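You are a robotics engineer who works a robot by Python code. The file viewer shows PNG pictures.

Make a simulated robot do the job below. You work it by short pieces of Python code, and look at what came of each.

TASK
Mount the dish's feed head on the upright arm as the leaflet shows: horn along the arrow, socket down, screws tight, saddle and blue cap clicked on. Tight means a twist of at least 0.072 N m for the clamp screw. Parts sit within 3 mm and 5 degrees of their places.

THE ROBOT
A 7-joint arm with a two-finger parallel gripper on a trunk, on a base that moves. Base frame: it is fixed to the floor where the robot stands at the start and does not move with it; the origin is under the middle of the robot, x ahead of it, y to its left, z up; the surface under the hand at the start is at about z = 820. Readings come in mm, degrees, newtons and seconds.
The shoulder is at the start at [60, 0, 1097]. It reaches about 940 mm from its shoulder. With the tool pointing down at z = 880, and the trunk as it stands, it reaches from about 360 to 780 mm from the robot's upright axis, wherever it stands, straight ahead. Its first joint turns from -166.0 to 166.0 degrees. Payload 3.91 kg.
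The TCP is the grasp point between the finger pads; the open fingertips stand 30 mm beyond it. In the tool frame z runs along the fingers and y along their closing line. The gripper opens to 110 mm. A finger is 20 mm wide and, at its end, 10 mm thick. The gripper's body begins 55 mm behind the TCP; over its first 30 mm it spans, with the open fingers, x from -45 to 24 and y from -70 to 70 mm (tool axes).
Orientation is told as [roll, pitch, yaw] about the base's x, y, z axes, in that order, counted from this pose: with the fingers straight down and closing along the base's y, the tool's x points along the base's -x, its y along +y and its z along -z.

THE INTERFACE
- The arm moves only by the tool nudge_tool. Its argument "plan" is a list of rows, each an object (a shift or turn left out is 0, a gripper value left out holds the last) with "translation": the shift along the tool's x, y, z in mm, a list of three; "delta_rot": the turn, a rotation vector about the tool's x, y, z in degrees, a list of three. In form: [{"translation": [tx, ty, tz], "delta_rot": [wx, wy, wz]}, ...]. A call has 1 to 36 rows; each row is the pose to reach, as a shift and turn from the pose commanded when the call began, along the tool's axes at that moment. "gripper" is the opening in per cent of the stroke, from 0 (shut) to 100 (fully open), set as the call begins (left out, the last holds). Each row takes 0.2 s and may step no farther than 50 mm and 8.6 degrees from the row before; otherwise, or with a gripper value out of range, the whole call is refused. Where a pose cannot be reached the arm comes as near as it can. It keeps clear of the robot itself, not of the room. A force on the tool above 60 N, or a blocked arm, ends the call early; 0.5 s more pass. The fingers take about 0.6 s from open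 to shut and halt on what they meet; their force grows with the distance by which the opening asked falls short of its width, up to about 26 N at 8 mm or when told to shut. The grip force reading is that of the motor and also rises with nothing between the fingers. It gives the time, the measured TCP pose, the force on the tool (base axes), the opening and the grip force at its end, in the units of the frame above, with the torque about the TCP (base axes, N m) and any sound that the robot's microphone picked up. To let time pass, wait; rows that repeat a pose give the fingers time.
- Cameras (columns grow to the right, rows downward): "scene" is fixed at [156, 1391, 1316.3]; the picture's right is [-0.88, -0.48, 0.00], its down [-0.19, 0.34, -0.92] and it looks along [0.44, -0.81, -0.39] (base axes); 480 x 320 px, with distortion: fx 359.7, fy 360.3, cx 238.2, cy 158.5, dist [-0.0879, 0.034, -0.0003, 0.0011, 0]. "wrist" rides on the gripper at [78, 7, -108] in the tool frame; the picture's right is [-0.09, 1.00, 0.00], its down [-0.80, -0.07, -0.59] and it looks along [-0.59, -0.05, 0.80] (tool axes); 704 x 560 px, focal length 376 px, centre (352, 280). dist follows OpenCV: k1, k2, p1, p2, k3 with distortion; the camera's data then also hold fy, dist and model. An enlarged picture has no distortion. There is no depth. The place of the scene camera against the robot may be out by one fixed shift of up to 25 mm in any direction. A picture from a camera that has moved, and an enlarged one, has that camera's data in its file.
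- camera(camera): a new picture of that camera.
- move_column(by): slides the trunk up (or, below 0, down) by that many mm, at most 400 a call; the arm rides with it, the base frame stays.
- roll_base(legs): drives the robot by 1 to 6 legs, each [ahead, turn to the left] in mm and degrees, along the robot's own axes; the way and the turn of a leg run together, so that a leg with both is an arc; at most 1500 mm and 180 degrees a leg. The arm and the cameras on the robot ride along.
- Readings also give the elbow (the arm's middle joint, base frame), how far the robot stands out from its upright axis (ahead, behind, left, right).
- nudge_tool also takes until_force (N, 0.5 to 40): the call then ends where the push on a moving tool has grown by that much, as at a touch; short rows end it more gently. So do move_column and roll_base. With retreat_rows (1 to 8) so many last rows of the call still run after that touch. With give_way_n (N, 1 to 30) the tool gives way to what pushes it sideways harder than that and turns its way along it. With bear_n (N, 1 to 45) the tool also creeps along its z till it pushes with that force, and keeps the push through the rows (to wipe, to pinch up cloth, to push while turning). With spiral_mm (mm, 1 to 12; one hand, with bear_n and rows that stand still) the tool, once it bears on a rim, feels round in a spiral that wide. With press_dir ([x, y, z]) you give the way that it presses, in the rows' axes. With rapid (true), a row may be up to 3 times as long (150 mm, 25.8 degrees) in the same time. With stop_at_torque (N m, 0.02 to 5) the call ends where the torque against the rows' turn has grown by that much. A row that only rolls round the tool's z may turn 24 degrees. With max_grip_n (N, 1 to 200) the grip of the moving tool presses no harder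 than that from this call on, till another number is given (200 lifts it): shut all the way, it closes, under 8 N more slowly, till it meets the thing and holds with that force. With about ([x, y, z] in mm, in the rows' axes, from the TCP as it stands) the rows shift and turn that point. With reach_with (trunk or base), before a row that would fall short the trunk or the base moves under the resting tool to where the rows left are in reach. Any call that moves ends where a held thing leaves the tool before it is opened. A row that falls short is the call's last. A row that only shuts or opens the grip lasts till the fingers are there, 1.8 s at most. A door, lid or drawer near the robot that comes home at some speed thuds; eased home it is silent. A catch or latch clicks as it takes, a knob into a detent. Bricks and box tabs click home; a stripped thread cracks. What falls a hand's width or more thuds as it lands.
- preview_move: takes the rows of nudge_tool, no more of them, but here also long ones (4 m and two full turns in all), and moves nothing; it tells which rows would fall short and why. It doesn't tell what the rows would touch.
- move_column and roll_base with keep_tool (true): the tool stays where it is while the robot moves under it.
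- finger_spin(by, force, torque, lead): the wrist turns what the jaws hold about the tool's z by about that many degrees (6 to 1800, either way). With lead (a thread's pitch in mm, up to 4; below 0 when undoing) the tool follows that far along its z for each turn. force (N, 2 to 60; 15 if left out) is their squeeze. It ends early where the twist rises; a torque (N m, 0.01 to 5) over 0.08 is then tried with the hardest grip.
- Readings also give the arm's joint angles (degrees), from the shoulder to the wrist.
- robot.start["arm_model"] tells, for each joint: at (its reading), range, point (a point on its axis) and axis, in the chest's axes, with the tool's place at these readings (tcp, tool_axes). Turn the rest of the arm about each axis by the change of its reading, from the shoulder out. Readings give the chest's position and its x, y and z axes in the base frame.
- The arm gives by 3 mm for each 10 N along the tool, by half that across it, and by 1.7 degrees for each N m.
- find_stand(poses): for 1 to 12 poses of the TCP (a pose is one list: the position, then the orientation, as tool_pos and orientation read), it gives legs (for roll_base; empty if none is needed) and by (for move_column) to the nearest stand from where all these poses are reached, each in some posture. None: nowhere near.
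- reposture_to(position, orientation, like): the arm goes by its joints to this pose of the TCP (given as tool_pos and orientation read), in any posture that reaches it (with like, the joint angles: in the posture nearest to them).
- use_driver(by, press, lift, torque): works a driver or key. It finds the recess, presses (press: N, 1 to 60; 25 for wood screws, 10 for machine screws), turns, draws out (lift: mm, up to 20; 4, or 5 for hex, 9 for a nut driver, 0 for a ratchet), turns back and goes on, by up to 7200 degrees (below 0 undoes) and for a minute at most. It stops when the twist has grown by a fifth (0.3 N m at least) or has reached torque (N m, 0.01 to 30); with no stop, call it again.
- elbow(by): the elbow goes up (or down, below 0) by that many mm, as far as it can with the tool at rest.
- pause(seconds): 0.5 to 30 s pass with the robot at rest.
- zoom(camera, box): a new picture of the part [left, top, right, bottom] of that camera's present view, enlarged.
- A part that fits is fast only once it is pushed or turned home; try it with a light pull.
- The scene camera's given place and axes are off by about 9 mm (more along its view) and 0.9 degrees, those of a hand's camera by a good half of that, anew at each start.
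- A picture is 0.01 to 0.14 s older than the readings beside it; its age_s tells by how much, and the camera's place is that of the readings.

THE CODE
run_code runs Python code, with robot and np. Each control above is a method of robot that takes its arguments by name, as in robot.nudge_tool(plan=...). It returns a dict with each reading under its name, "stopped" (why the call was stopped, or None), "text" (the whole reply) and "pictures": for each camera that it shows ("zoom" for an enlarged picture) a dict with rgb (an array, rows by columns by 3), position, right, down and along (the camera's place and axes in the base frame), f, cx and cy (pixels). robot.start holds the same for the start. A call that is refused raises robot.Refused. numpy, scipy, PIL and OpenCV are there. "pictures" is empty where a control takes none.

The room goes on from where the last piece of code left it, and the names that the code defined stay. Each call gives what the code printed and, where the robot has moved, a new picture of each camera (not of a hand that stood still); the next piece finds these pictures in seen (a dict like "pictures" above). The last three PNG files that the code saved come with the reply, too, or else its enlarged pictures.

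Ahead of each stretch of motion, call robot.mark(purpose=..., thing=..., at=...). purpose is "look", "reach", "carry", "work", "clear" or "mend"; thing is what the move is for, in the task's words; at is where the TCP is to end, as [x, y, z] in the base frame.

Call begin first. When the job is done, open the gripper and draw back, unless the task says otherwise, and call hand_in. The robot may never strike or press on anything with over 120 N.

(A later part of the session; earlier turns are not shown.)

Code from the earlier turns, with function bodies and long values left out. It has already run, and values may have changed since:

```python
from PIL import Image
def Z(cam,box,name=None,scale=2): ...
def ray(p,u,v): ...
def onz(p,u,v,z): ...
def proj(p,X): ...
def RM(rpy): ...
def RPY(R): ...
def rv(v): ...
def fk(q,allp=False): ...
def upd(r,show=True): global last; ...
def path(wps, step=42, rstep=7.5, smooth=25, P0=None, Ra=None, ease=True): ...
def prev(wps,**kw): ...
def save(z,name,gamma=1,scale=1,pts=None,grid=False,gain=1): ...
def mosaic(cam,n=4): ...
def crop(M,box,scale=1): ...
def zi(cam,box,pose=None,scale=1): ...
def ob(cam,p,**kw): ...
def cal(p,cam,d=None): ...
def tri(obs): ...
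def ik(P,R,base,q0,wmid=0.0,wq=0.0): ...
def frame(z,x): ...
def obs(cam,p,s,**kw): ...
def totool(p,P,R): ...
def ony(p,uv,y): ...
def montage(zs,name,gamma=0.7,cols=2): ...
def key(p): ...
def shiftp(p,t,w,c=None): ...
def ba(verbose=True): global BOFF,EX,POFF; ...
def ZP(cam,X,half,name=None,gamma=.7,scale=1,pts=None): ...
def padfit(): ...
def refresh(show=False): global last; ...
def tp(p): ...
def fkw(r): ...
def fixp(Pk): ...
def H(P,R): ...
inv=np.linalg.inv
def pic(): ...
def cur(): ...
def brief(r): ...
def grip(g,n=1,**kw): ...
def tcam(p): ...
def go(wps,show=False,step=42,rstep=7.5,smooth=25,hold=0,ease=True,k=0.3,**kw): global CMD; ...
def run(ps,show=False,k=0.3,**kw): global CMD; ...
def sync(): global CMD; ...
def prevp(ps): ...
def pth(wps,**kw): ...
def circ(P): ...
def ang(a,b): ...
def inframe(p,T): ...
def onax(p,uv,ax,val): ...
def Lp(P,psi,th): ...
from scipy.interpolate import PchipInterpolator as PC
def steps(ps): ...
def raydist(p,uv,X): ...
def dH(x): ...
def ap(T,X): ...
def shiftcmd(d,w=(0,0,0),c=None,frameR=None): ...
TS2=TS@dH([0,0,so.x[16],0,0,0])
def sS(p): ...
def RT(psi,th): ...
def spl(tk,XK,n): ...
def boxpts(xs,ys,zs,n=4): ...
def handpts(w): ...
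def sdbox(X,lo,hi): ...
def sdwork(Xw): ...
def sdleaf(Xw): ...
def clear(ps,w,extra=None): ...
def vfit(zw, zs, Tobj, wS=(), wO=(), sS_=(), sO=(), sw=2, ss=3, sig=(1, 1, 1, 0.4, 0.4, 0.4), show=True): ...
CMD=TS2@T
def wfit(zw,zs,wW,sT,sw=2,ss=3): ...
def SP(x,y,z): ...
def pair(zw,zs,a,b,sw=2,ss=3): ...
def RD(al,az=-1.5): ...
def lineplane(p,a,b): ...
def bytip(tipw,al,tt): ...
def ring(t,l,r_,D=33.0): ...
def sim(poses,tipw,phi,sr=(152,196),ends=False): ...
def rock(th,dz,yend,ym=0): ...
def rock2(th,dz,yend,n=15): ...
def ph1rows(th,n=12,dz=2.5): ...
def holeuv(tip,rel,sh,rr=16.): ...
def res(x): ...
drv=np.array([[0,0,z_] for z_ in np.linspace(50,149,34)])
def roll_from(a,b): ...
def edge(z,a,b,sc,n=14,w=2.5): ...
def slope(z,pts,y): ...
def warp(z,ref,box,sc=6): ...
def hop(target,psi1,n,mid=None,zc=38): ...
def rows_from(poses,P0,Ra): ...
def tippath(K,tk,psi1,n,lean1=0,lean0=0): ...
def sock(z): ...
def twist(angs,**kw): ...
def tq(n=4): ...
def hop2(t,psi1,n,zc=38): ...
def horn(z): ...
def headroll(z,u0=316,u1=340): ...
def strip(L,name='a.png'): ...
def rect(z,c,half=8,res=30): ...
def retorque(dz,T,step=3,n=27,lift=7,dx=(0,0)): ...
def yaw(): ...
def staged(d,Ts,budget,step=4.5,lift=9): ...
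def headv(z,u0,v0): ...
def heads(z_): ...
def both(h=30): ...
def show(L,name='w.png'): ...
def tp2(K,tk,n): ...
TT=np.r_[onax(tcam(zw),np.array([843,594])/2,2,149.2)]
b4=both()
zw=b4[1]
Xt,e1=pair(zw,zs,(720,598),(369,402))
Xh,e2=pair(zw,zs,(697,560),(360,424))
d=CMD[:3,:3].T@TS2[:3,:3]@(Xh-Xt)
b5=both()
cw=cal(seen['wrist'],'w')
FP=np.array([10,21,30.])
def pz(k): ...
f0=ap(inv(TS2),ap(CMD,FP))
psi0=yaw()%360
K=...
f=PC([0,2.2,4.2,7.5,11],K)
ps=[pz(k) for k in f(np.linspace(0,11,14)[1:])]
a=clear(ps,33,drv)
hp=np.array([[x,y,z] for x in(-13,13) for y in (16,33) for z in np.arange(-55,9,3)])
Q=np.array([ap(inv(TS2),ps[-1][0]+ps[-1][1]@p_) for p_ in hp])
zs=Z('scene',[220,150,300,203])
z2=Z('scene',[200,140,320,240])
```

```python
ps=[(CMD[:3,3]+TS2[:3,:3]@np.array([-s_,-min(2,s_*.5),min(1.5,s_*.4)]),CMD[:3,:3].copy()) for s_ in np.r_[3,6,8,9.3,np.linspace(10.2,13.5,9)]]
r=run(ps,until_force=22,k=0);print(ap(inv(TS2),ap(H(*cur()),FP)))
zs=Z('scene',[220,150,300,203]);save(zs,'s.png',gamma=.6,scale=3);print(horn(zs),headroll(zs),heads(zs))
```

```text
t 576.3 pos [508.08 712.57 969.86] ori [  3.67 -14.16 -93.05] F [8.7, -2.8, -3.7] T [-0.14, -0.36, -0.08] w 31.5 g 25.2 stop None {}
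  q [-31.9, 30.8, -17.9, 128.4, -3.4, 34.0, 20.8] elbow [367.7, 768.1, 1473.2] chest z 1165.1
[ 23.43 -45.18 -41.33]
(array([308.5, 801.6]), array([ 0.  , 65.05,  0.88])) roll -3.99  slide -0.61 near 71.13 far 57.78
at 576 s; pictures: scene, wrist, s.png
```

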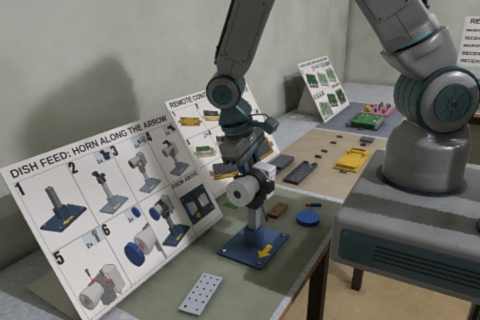

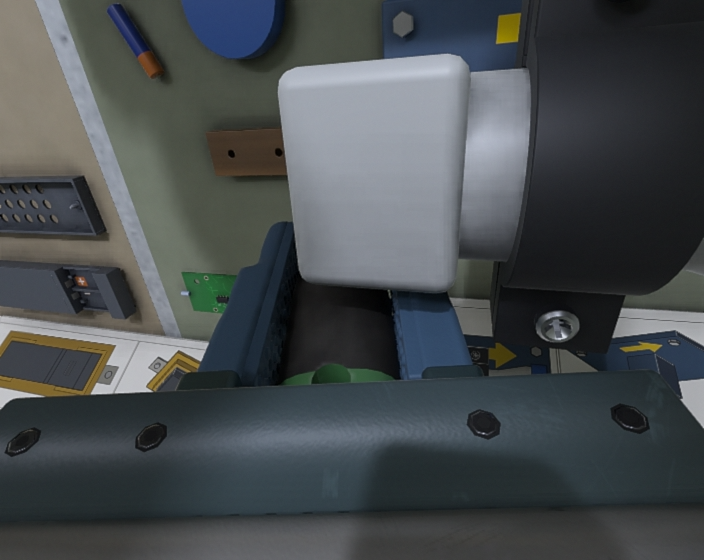

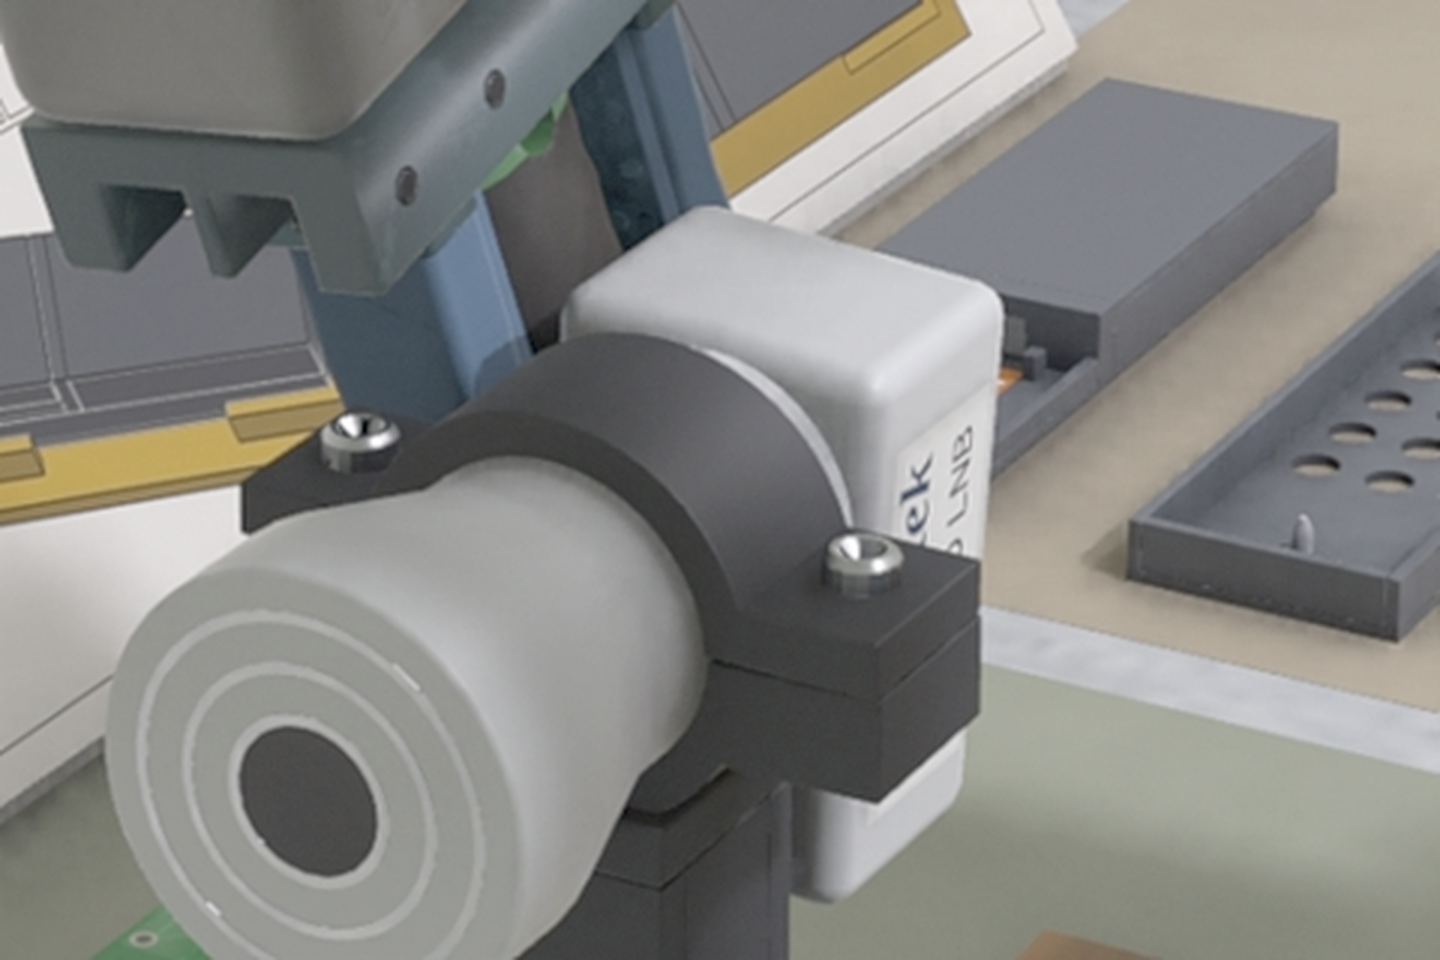

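```python
ps=[(CMD[:3,3]+TS2[:3,:3]@np.array([-s_,0,-.35*s_]),CMD[:3,:3].copy()) for s_ in np.linspace(.5,4.5,16)]
r=run(ps,until_force=14,k=0);print(ap(inv(TS2),ap(H(*cur()),FP)),ap(H(*cur()),TT))
zs=Z('scene',[220,150,300,203]);save(zs,'s.png',gamma=.6,scale=3);print(horn(zs),headroll(zs),heads(zs))
```

```text
t 579.7 pos [504.18 712.56 969.14] ori [  3.75 -14.13 -93.02] F [11.1, -4.3, -4.2] T [-0.16, -0.41, -0.07] w 31.5 g 25.3 stop None {}
  q [-32.3, 30.7, -17.9, 129.2, -3.4, 33.4, 21.3] elbow [367.3, 769.7, 1474.2] chest z 1165.2
[ 19.58 -45.41 -42.07] [481.55 675.34 826.41]
(array([302.5, 800.2]), array([ 0.  , 66.23,  1.59])) roll 1.66  slide -0.82 near 71.10 far 57.58
at 580 s; pictures: scene, wrist, s.png
```

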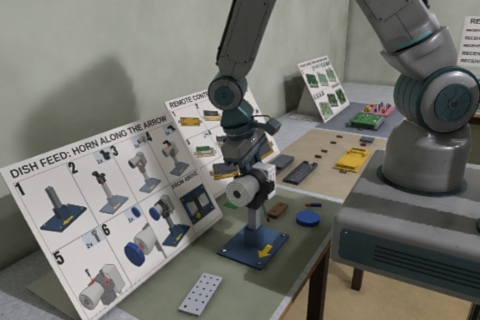

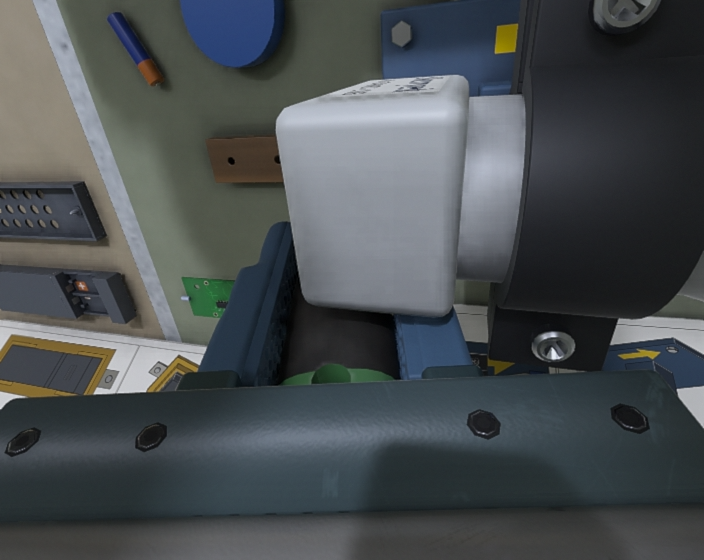

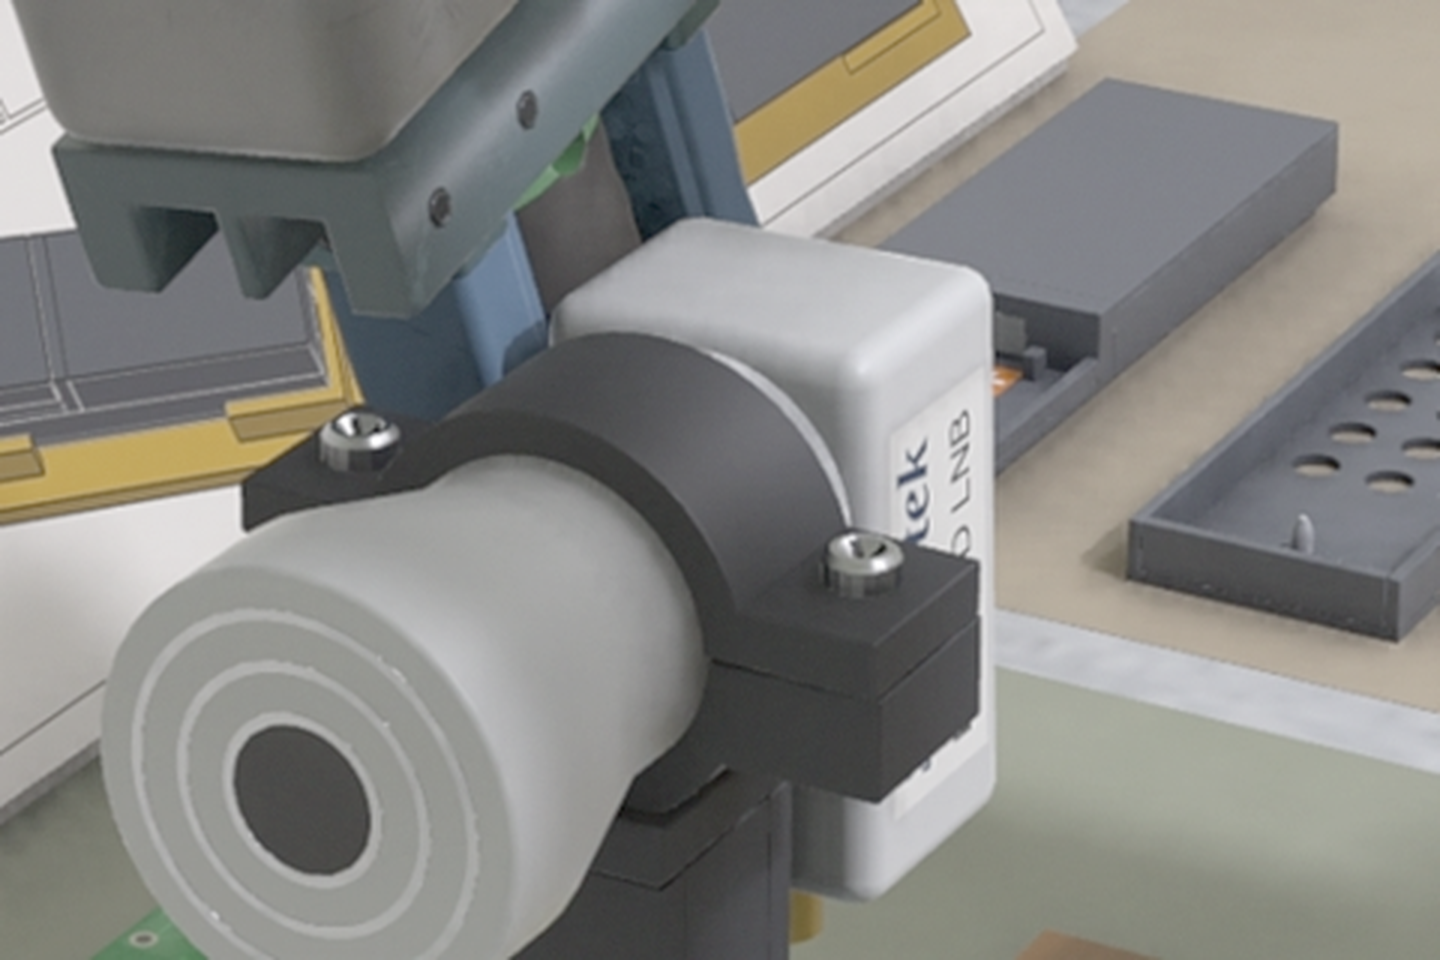

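```python
b6=both(50);show([b5,b6],'c.png')
f0=ap(inv(TS2),ap(CMD,FP));print(f0)
Rf=RT(200,90);ff=ap(inv(TS2),SP(33,0,18.5)+Rf@(FP-TT));print(ff)
K=np.array([np.r_[f0,176.7,-14,9],[33,-45,-40,176.7,-14,9],[42,-45,20,177,-13,8],[42,-40,112,183,-9,4],[30,-14,146,192,-4,2],np.r_[ff+[0,-1,6],199,0,0],np.r_[ff,200,0,0]])
f=PC([0,2.5,5.5,8.5,10.5,12.5,14],K);ps=[pz(k) for k in f(np.linspace(0,14,16)[1:])]
print(steps(ps));a=clear(ps,33,drv);print(np.round(a[:,0]))
robot.mark(purpose='carry',thing='screwdriver to the far clamp screw',at=[float(v) for v in ps[-1][0]])
r=run(ps,k=1);print(ap(inv(TS2),ap(CMD,TT)))
b7=both();zw=b7[1];save(zw,'w.png',gamma=.7,scale=2)
zs=Z('scene',[220,150,300,203]);save(zs,'s.png',gamma=.6,scale=3);print(horn(zs),headroll(zs),heads(zs));show([b5,b6,b7],'a.png')
```

```text
[ 15.41 -43.62 -42.61]
[ 13.79  17.35 137.7 ]
(np.float64(31.80843184783915), np.float64(5.436225233655446))
clearance work/leaflet/table [  1.26 100.85   5.98] [0 3 0]
[ 1.  8. 12. 15. 19. 20. 30. 30. 30. 25. 20. 15. 11. 10. 10.]
t 583.2 pos [ 501.94  773.87 1146.39] ori [ 12.57  -0.16 -69.83] F [1.1, -0.5, -0.9] T [-0.01, 0.03, 0.03] w 31.5 g 24.8 stop None {}
  q [-32.3, 3.0, -12.7, 126.3, 0.8, 50.2, -2.8] elbow [217.6, 686.7, 1546.5] chest z 1166.2
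[31.13  0.53 18.54]
(array([305. , 801.5]), array([ 0.  , 65.73,  1.21])) roll 2.20  slide -0.26 near 71.09 far 57.60
at 583 s; pictures: scene, wrist, w.png, s.png, a.png
```

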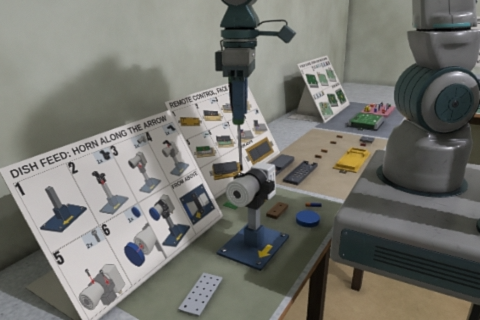

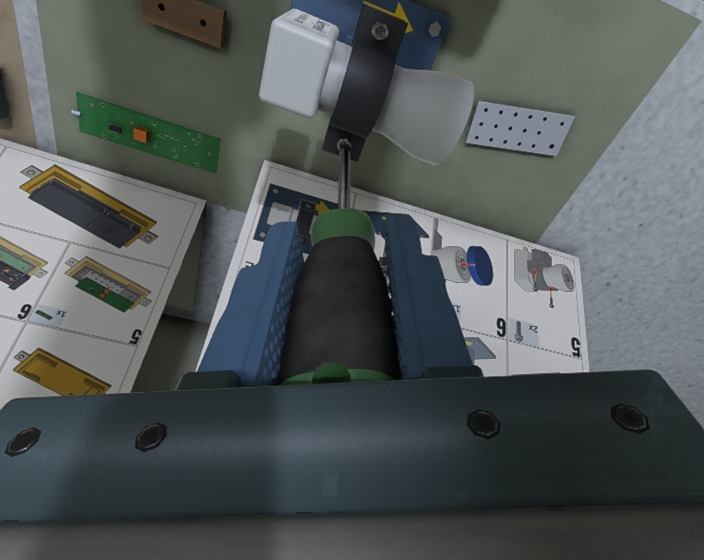

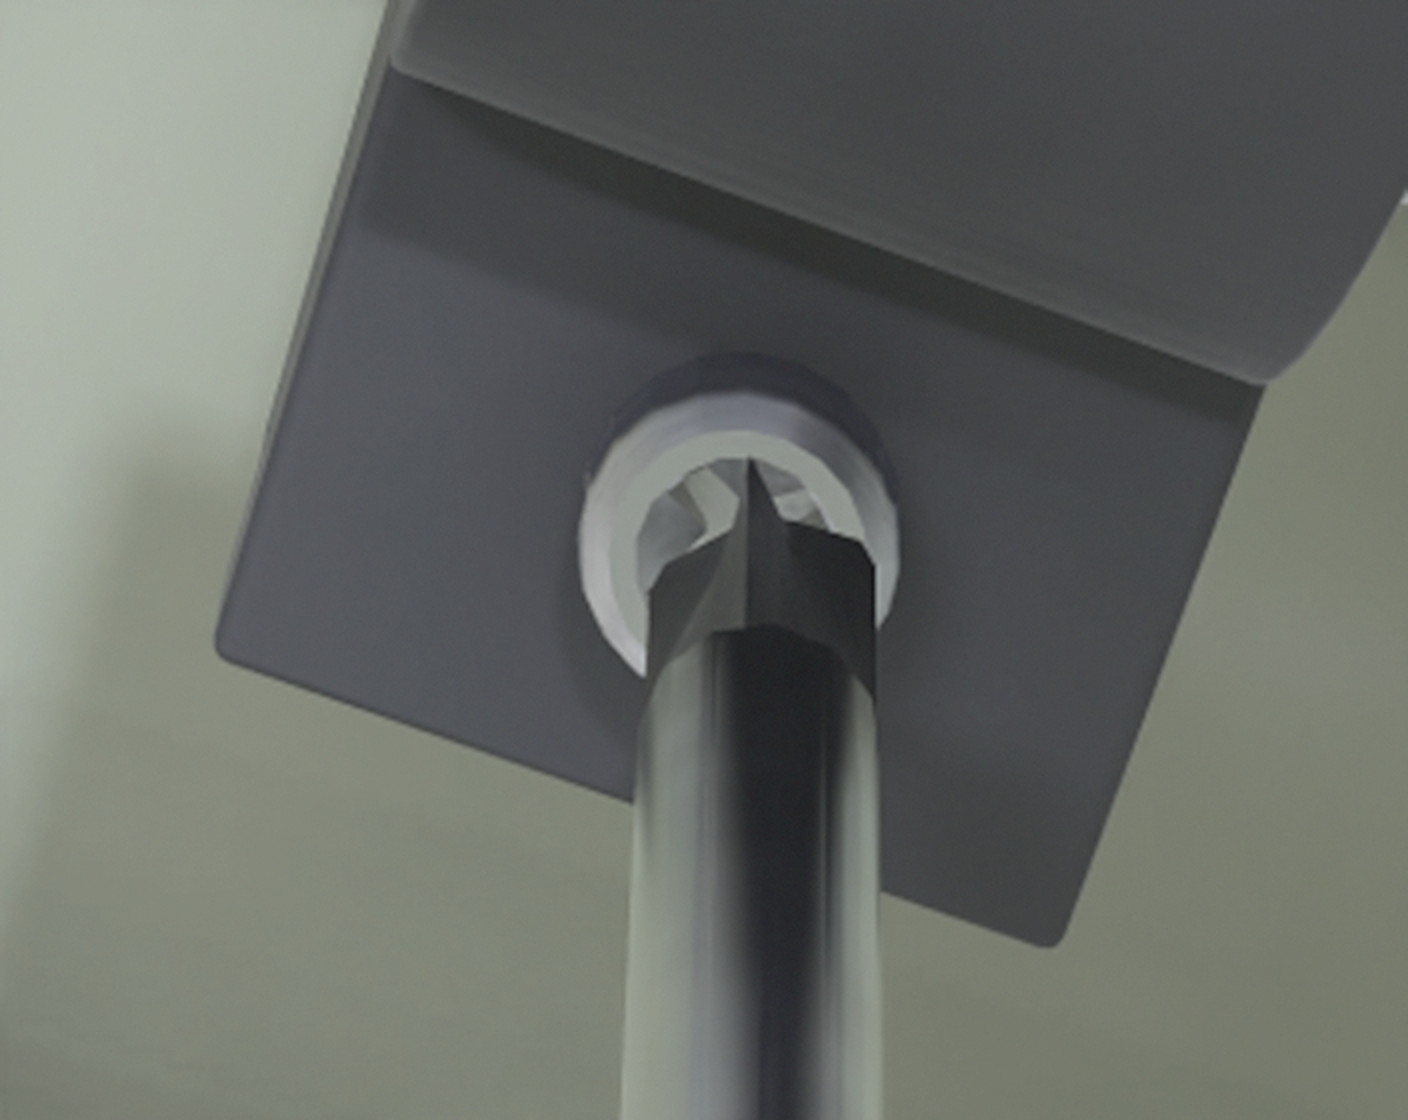

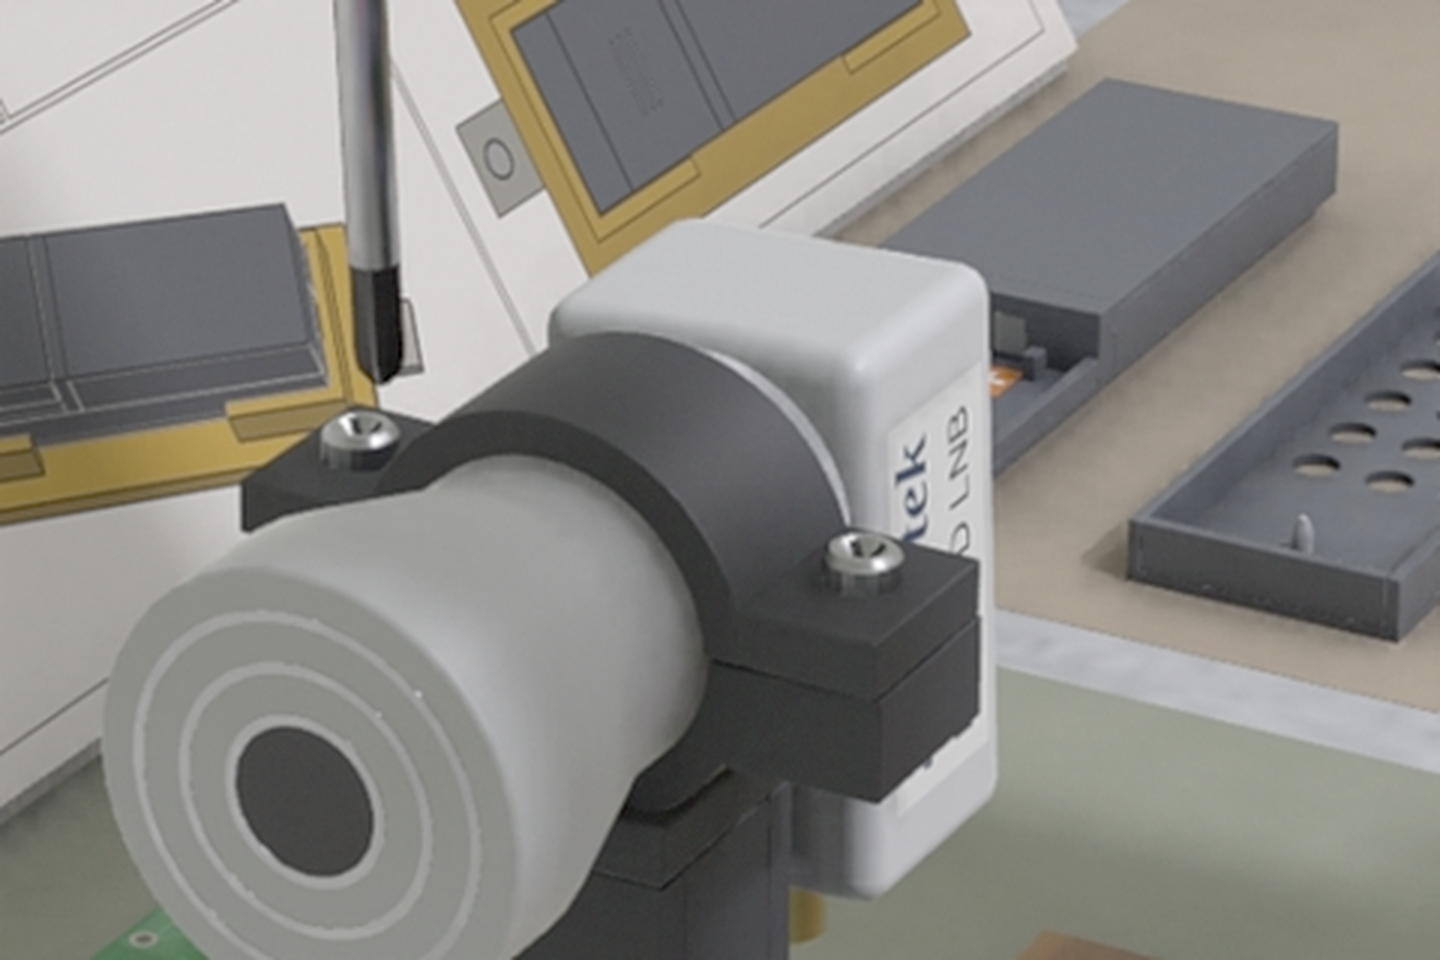

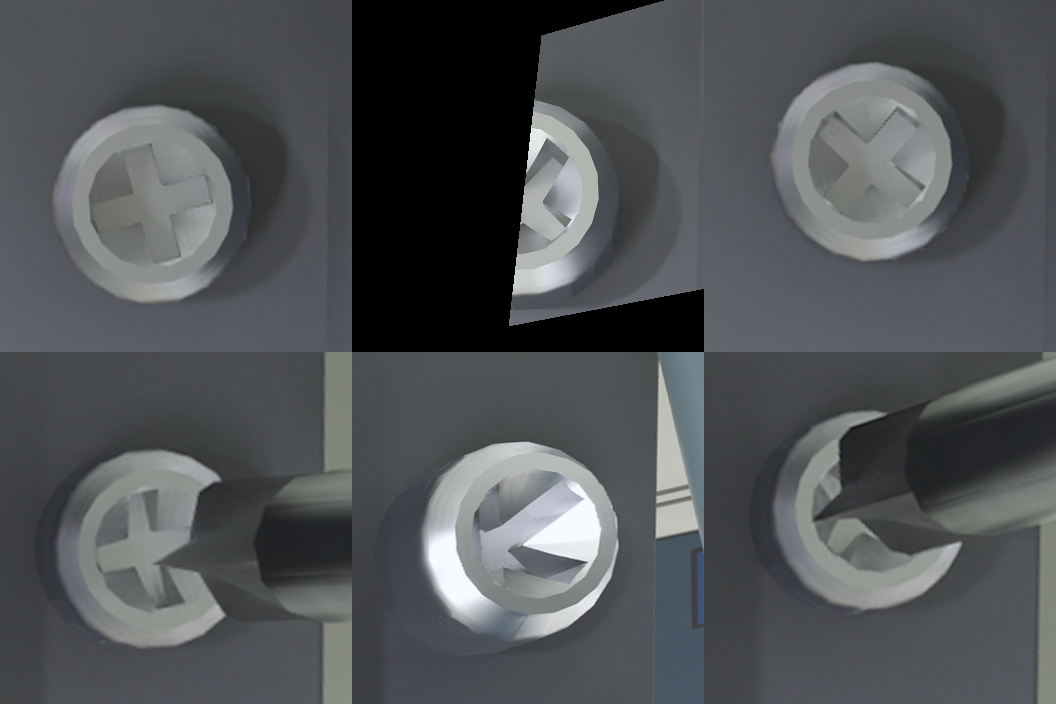

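```python
Xt,e1=pair(zw,zs,(762,555),(383,382));Xh,e2=pair(zw,zs,(738,562),(360,425));print(Xt-Xh,e1,e2)
TT=np.r_[onax(tcam(zw),np.array([762,555])/2,2,149.2)];print(TT)
sync();tip0=ap(inv(TS2),ap(CMD,TT));psi0=yaw()%360
ps=tp2([np.r_[tip0,psi0,0],np.r_[tip0+Xh-Xt+[0,0,3.2],229,0]],[0,1],4);print(steps(ps))
r=run(ps,k=1)
b7=both();zw=b7[1];save(zw,'w.png',gamma=.7,scale=2)
zs=Z('scene',[220,150,300,203]);save(zs,'s.png',gamma=.6,scale=3)
```

```text
[-2.75 -0.08  6.23] [-0.18  0.44 -0.02] [-0.02  0.05 -0.  ]
[ -0.24  -1.8  149.2 ]
(np.float64(2.101174123518039), np.float64(7.31674123070966))
t 584.4 pos [ 506.33  771.92 1142.26] ori [ 11.67  -0.19 -40.62] F [-0.5, 0.3, -1.0] T [0.0, 0.02, -0.01] w 31.5 g 25.8 stop None {}
  q [-30.2, 4.3, -11.0, 125.5, 0.9, 50.5, -32.5] elbow [227.1, 687.1, 1542.3] chest z 1166.2
at 584 s; pictures: scene, wrist, w.png, s.png
```

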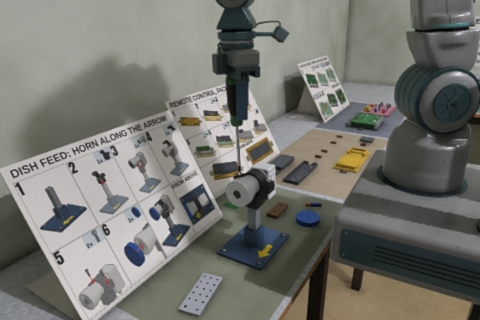

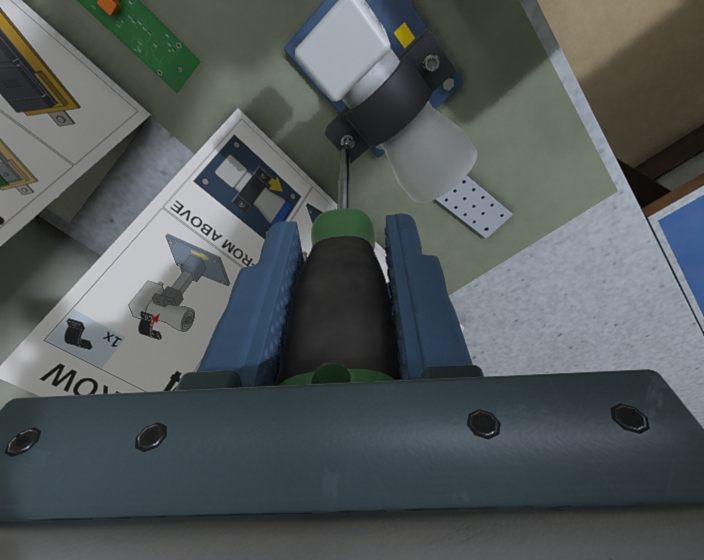

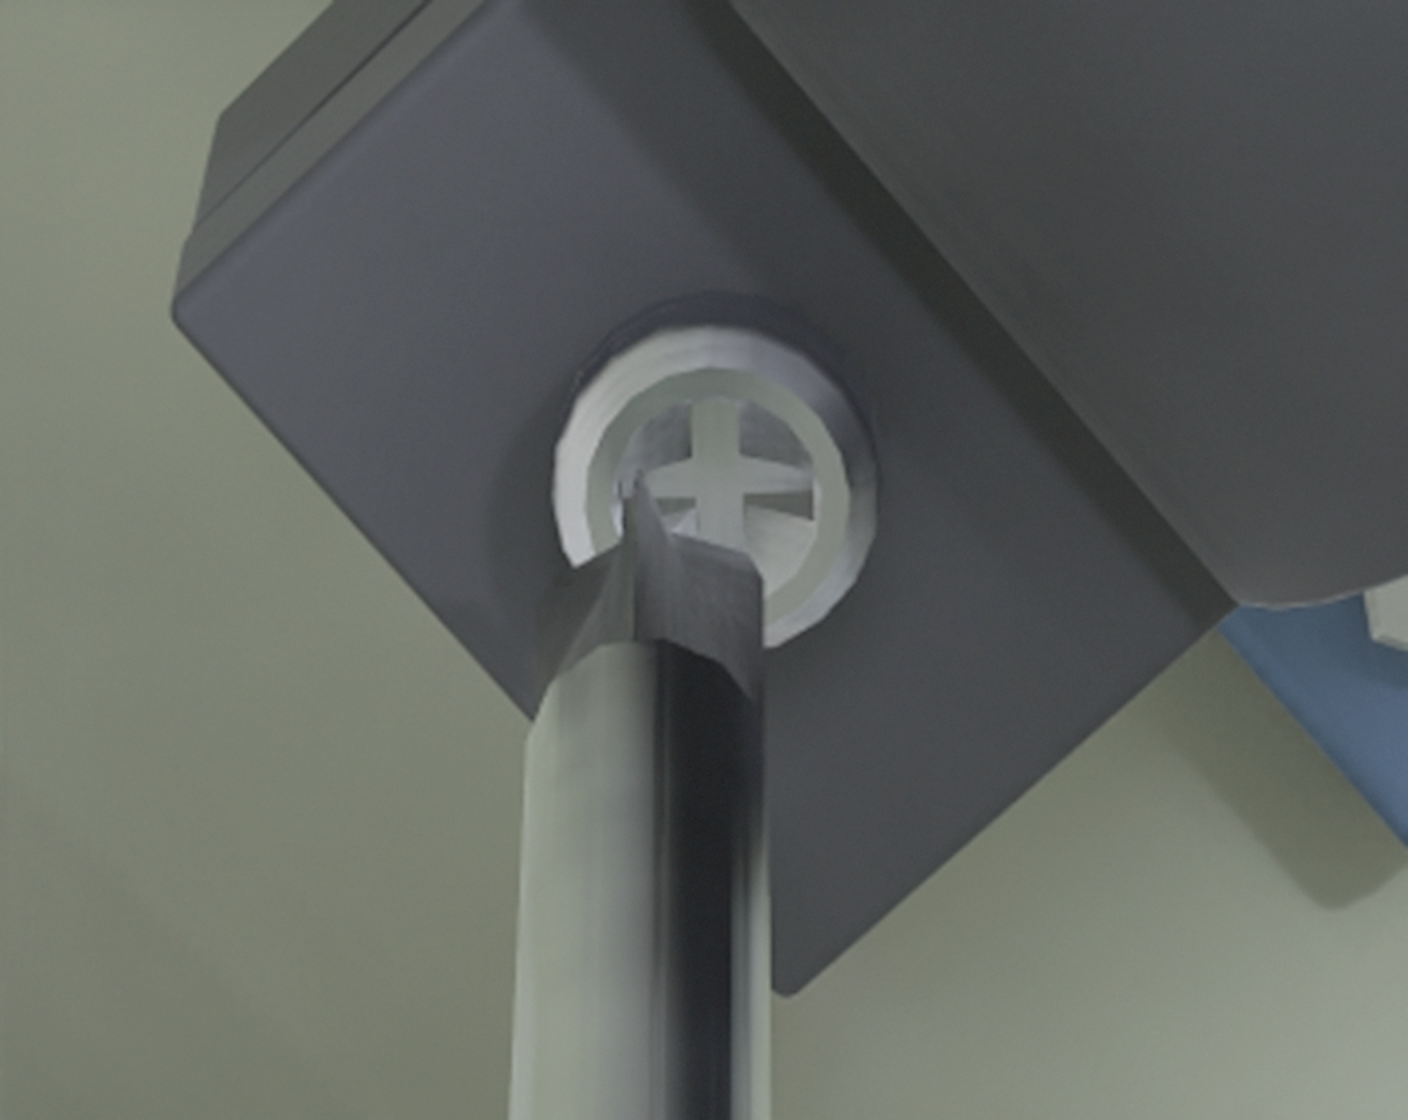

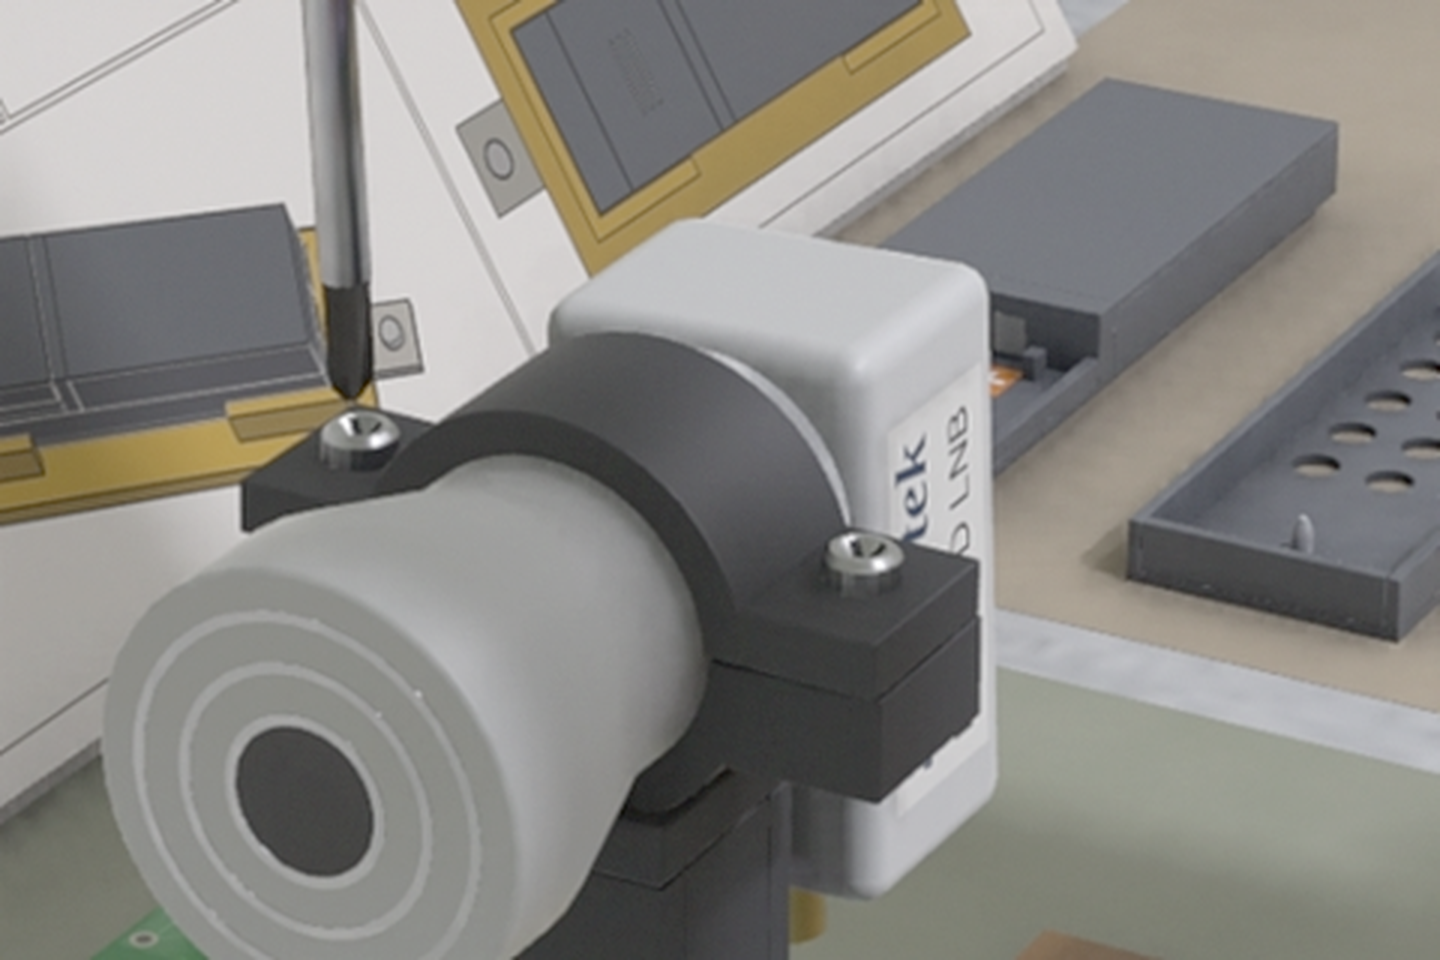

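```python
import inspect
Xt,e1=pair(zw,zs,(650,568),(350,398));Xh,e2=pair(zw,zs,(716,500),(360,425));sync();d=CMD[:3,:3].T@TS2[:3,:3]@(Xh-Xt);print(Xt,Xh,e1,e2,d,yaw())
Image.fromarray(zw['rgb']).resize((1408,1120),Image.LANCZOS).save('a.png')
zs=Z('scene',[220,150,300,203],'b.png',3);print(headroll(zs),horn(zs),heads(zs))
B0=both();show([B0],'c.png')
```

```text
[34.25 -1.12 14.77] [32.44 -0.58 11.86] [ 0.29 -0.59 -0.06] [ 0.35 -0.72 -0.07] [0.67 1.77 2.91] -130.95855484935515
roll 2.23  slide -0.29 (array([305.1, 801.5]), array([ 0.  , 65.71,  1.2 ])) near 71.09 far 57.58
at 584 s; pictures: a.png, b.png, c.png
```

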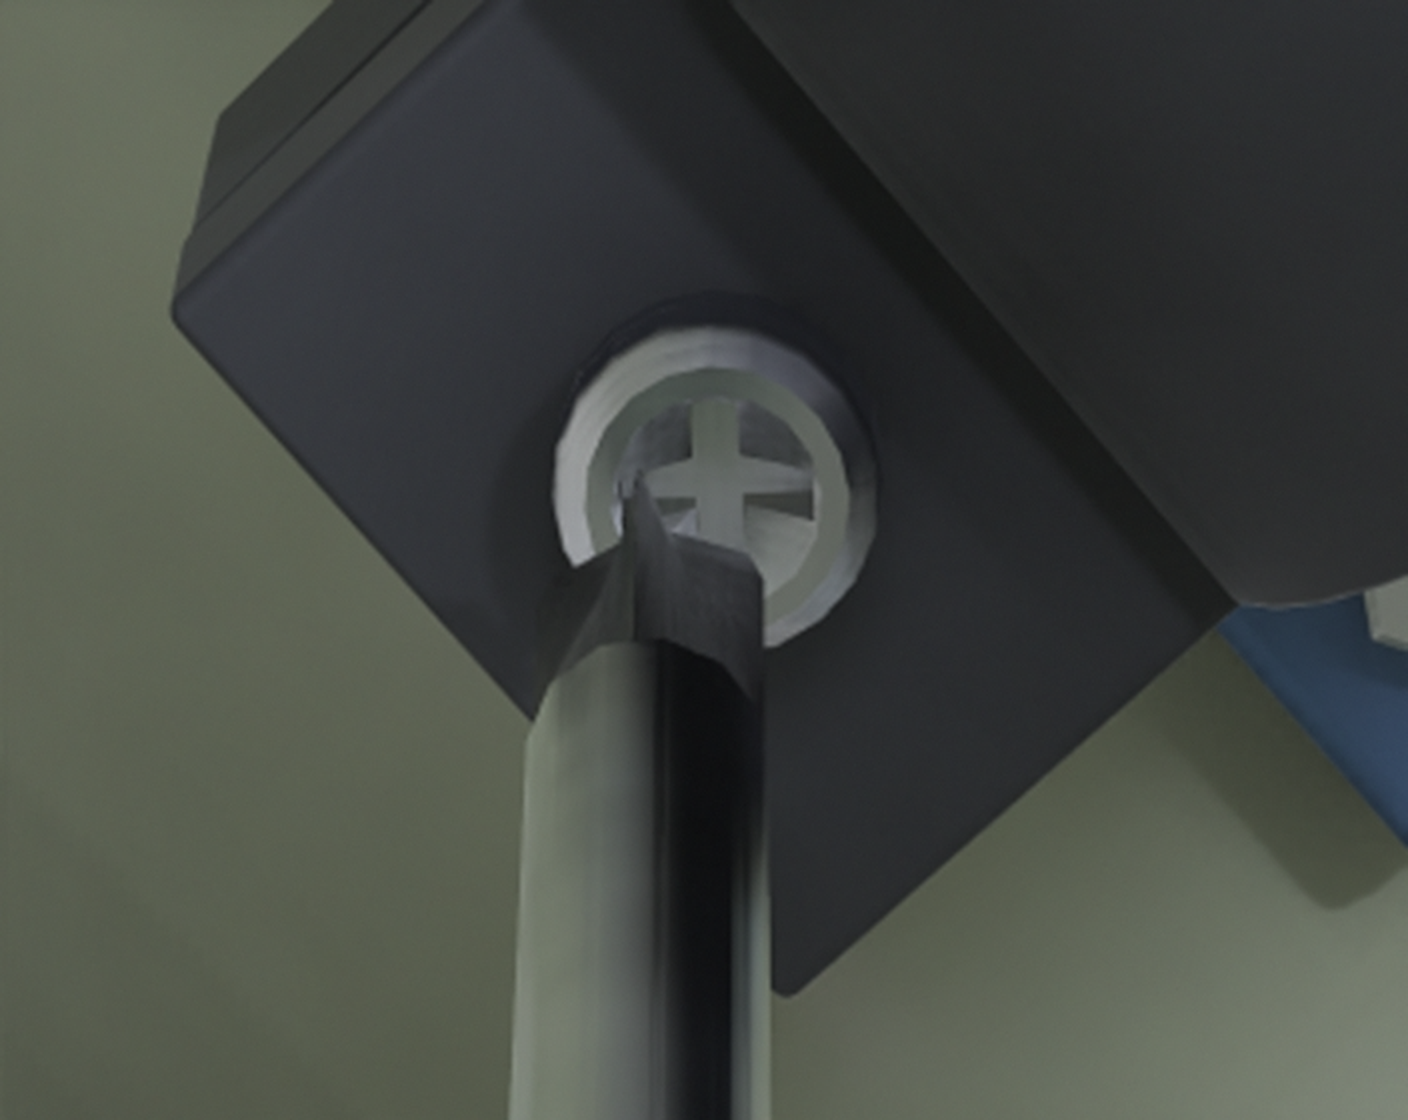

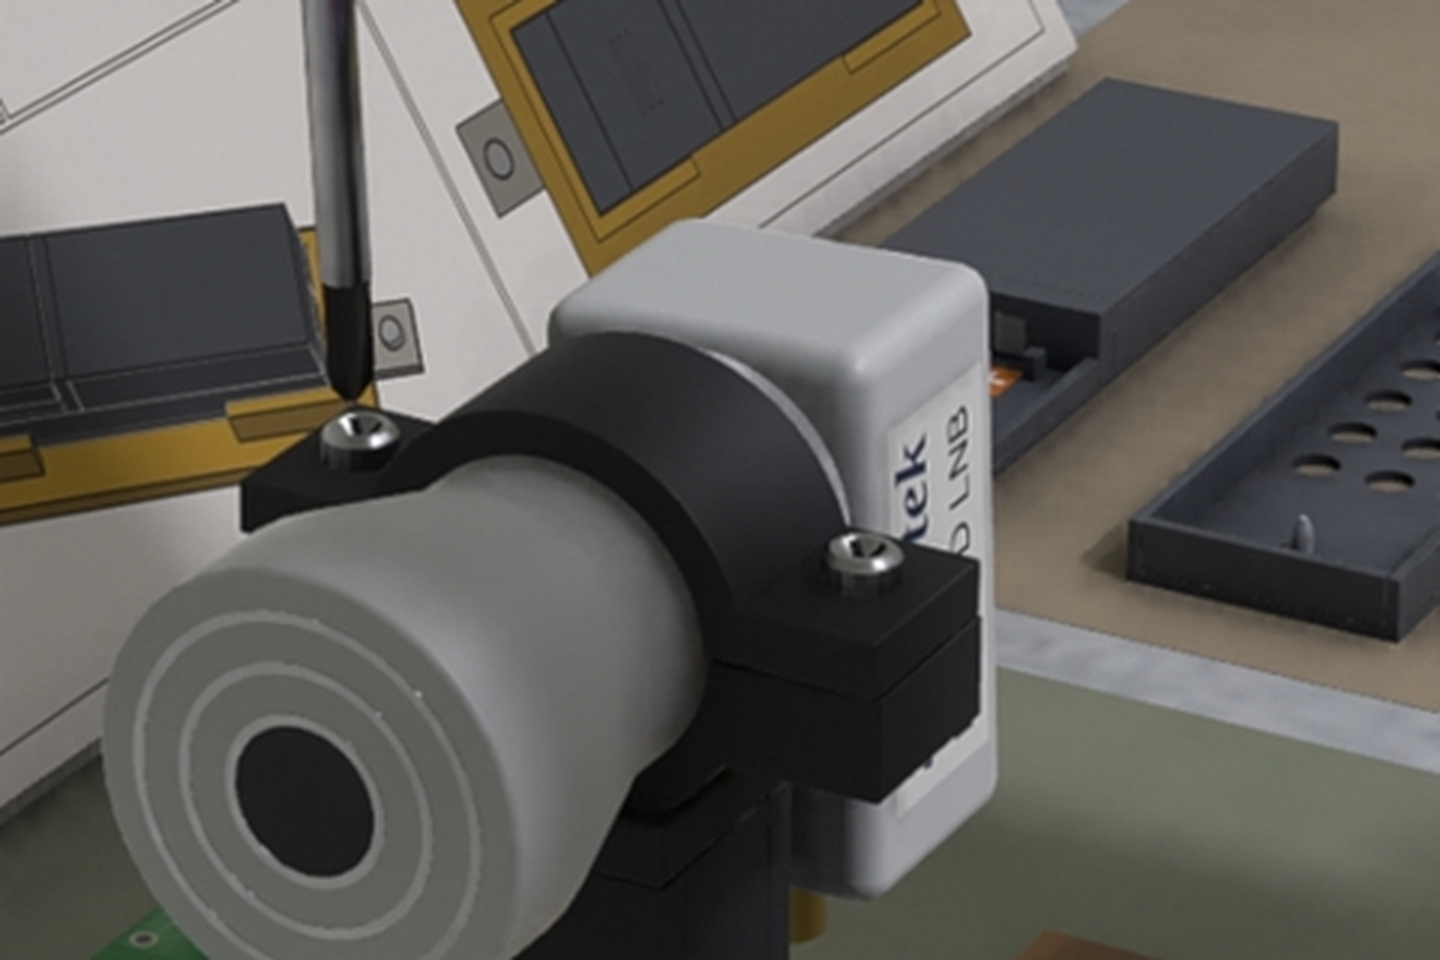

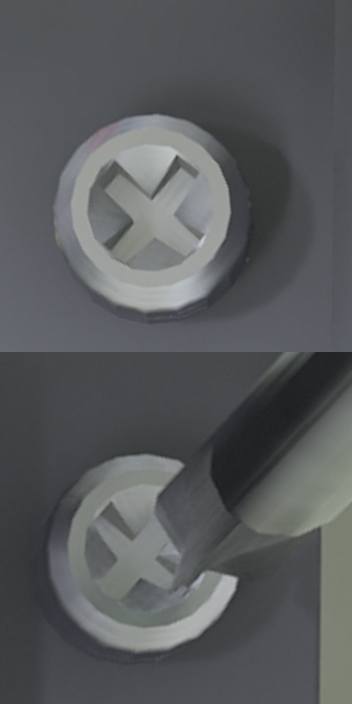

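```python
robot.mark(purpose='work',thing='clamp screw',at=[float(v) for v in CMD[:3,3]+[0,0,-6]])
staged(d,[.09,.13],135)
zs=Z('scene',[220,150,300,203],'b.png',3);print(headroll(zs),horn(zs),heads(zs))
B1=both();show([B0,B1],'c.png');print(yaw())
```

```text
T 0.09 turned 10.5 587.0 [-0.4, 0.3, 0.3] [-0.01, 0.01, -0.01] stopped in row 7: the torque grew by the amount asked; the commanded pose is now the measured one []
T 0.13 turned 20.7 589.7 [-0.6, 0.1, 0.1] [-0.02, -0.03, -0.02] stopped in row 6: the torque grew by the amount asked; the commanded pose is now the measured one []
t 590.6 pos [ 506.89  773.48 1147.14] ori [ 12.09  -0.16 -68.15] F [0.0, 0.5, -1.1] T [-0.02, 0.0, 0.0] w 31.5 g 25.1 stop None {}
[-31.2, 3.6, -11.9, 125.2, 0.9, 51.1, -4.7]
roll 3.32  slide -0.24 (array([307.9, 802.3]), array([ 0.  , 65.17,  0.85])) near 71.08 far 57.65
-158.4956398453265
at 591 s; pictures: scene, wrist, b.png, c.png
```

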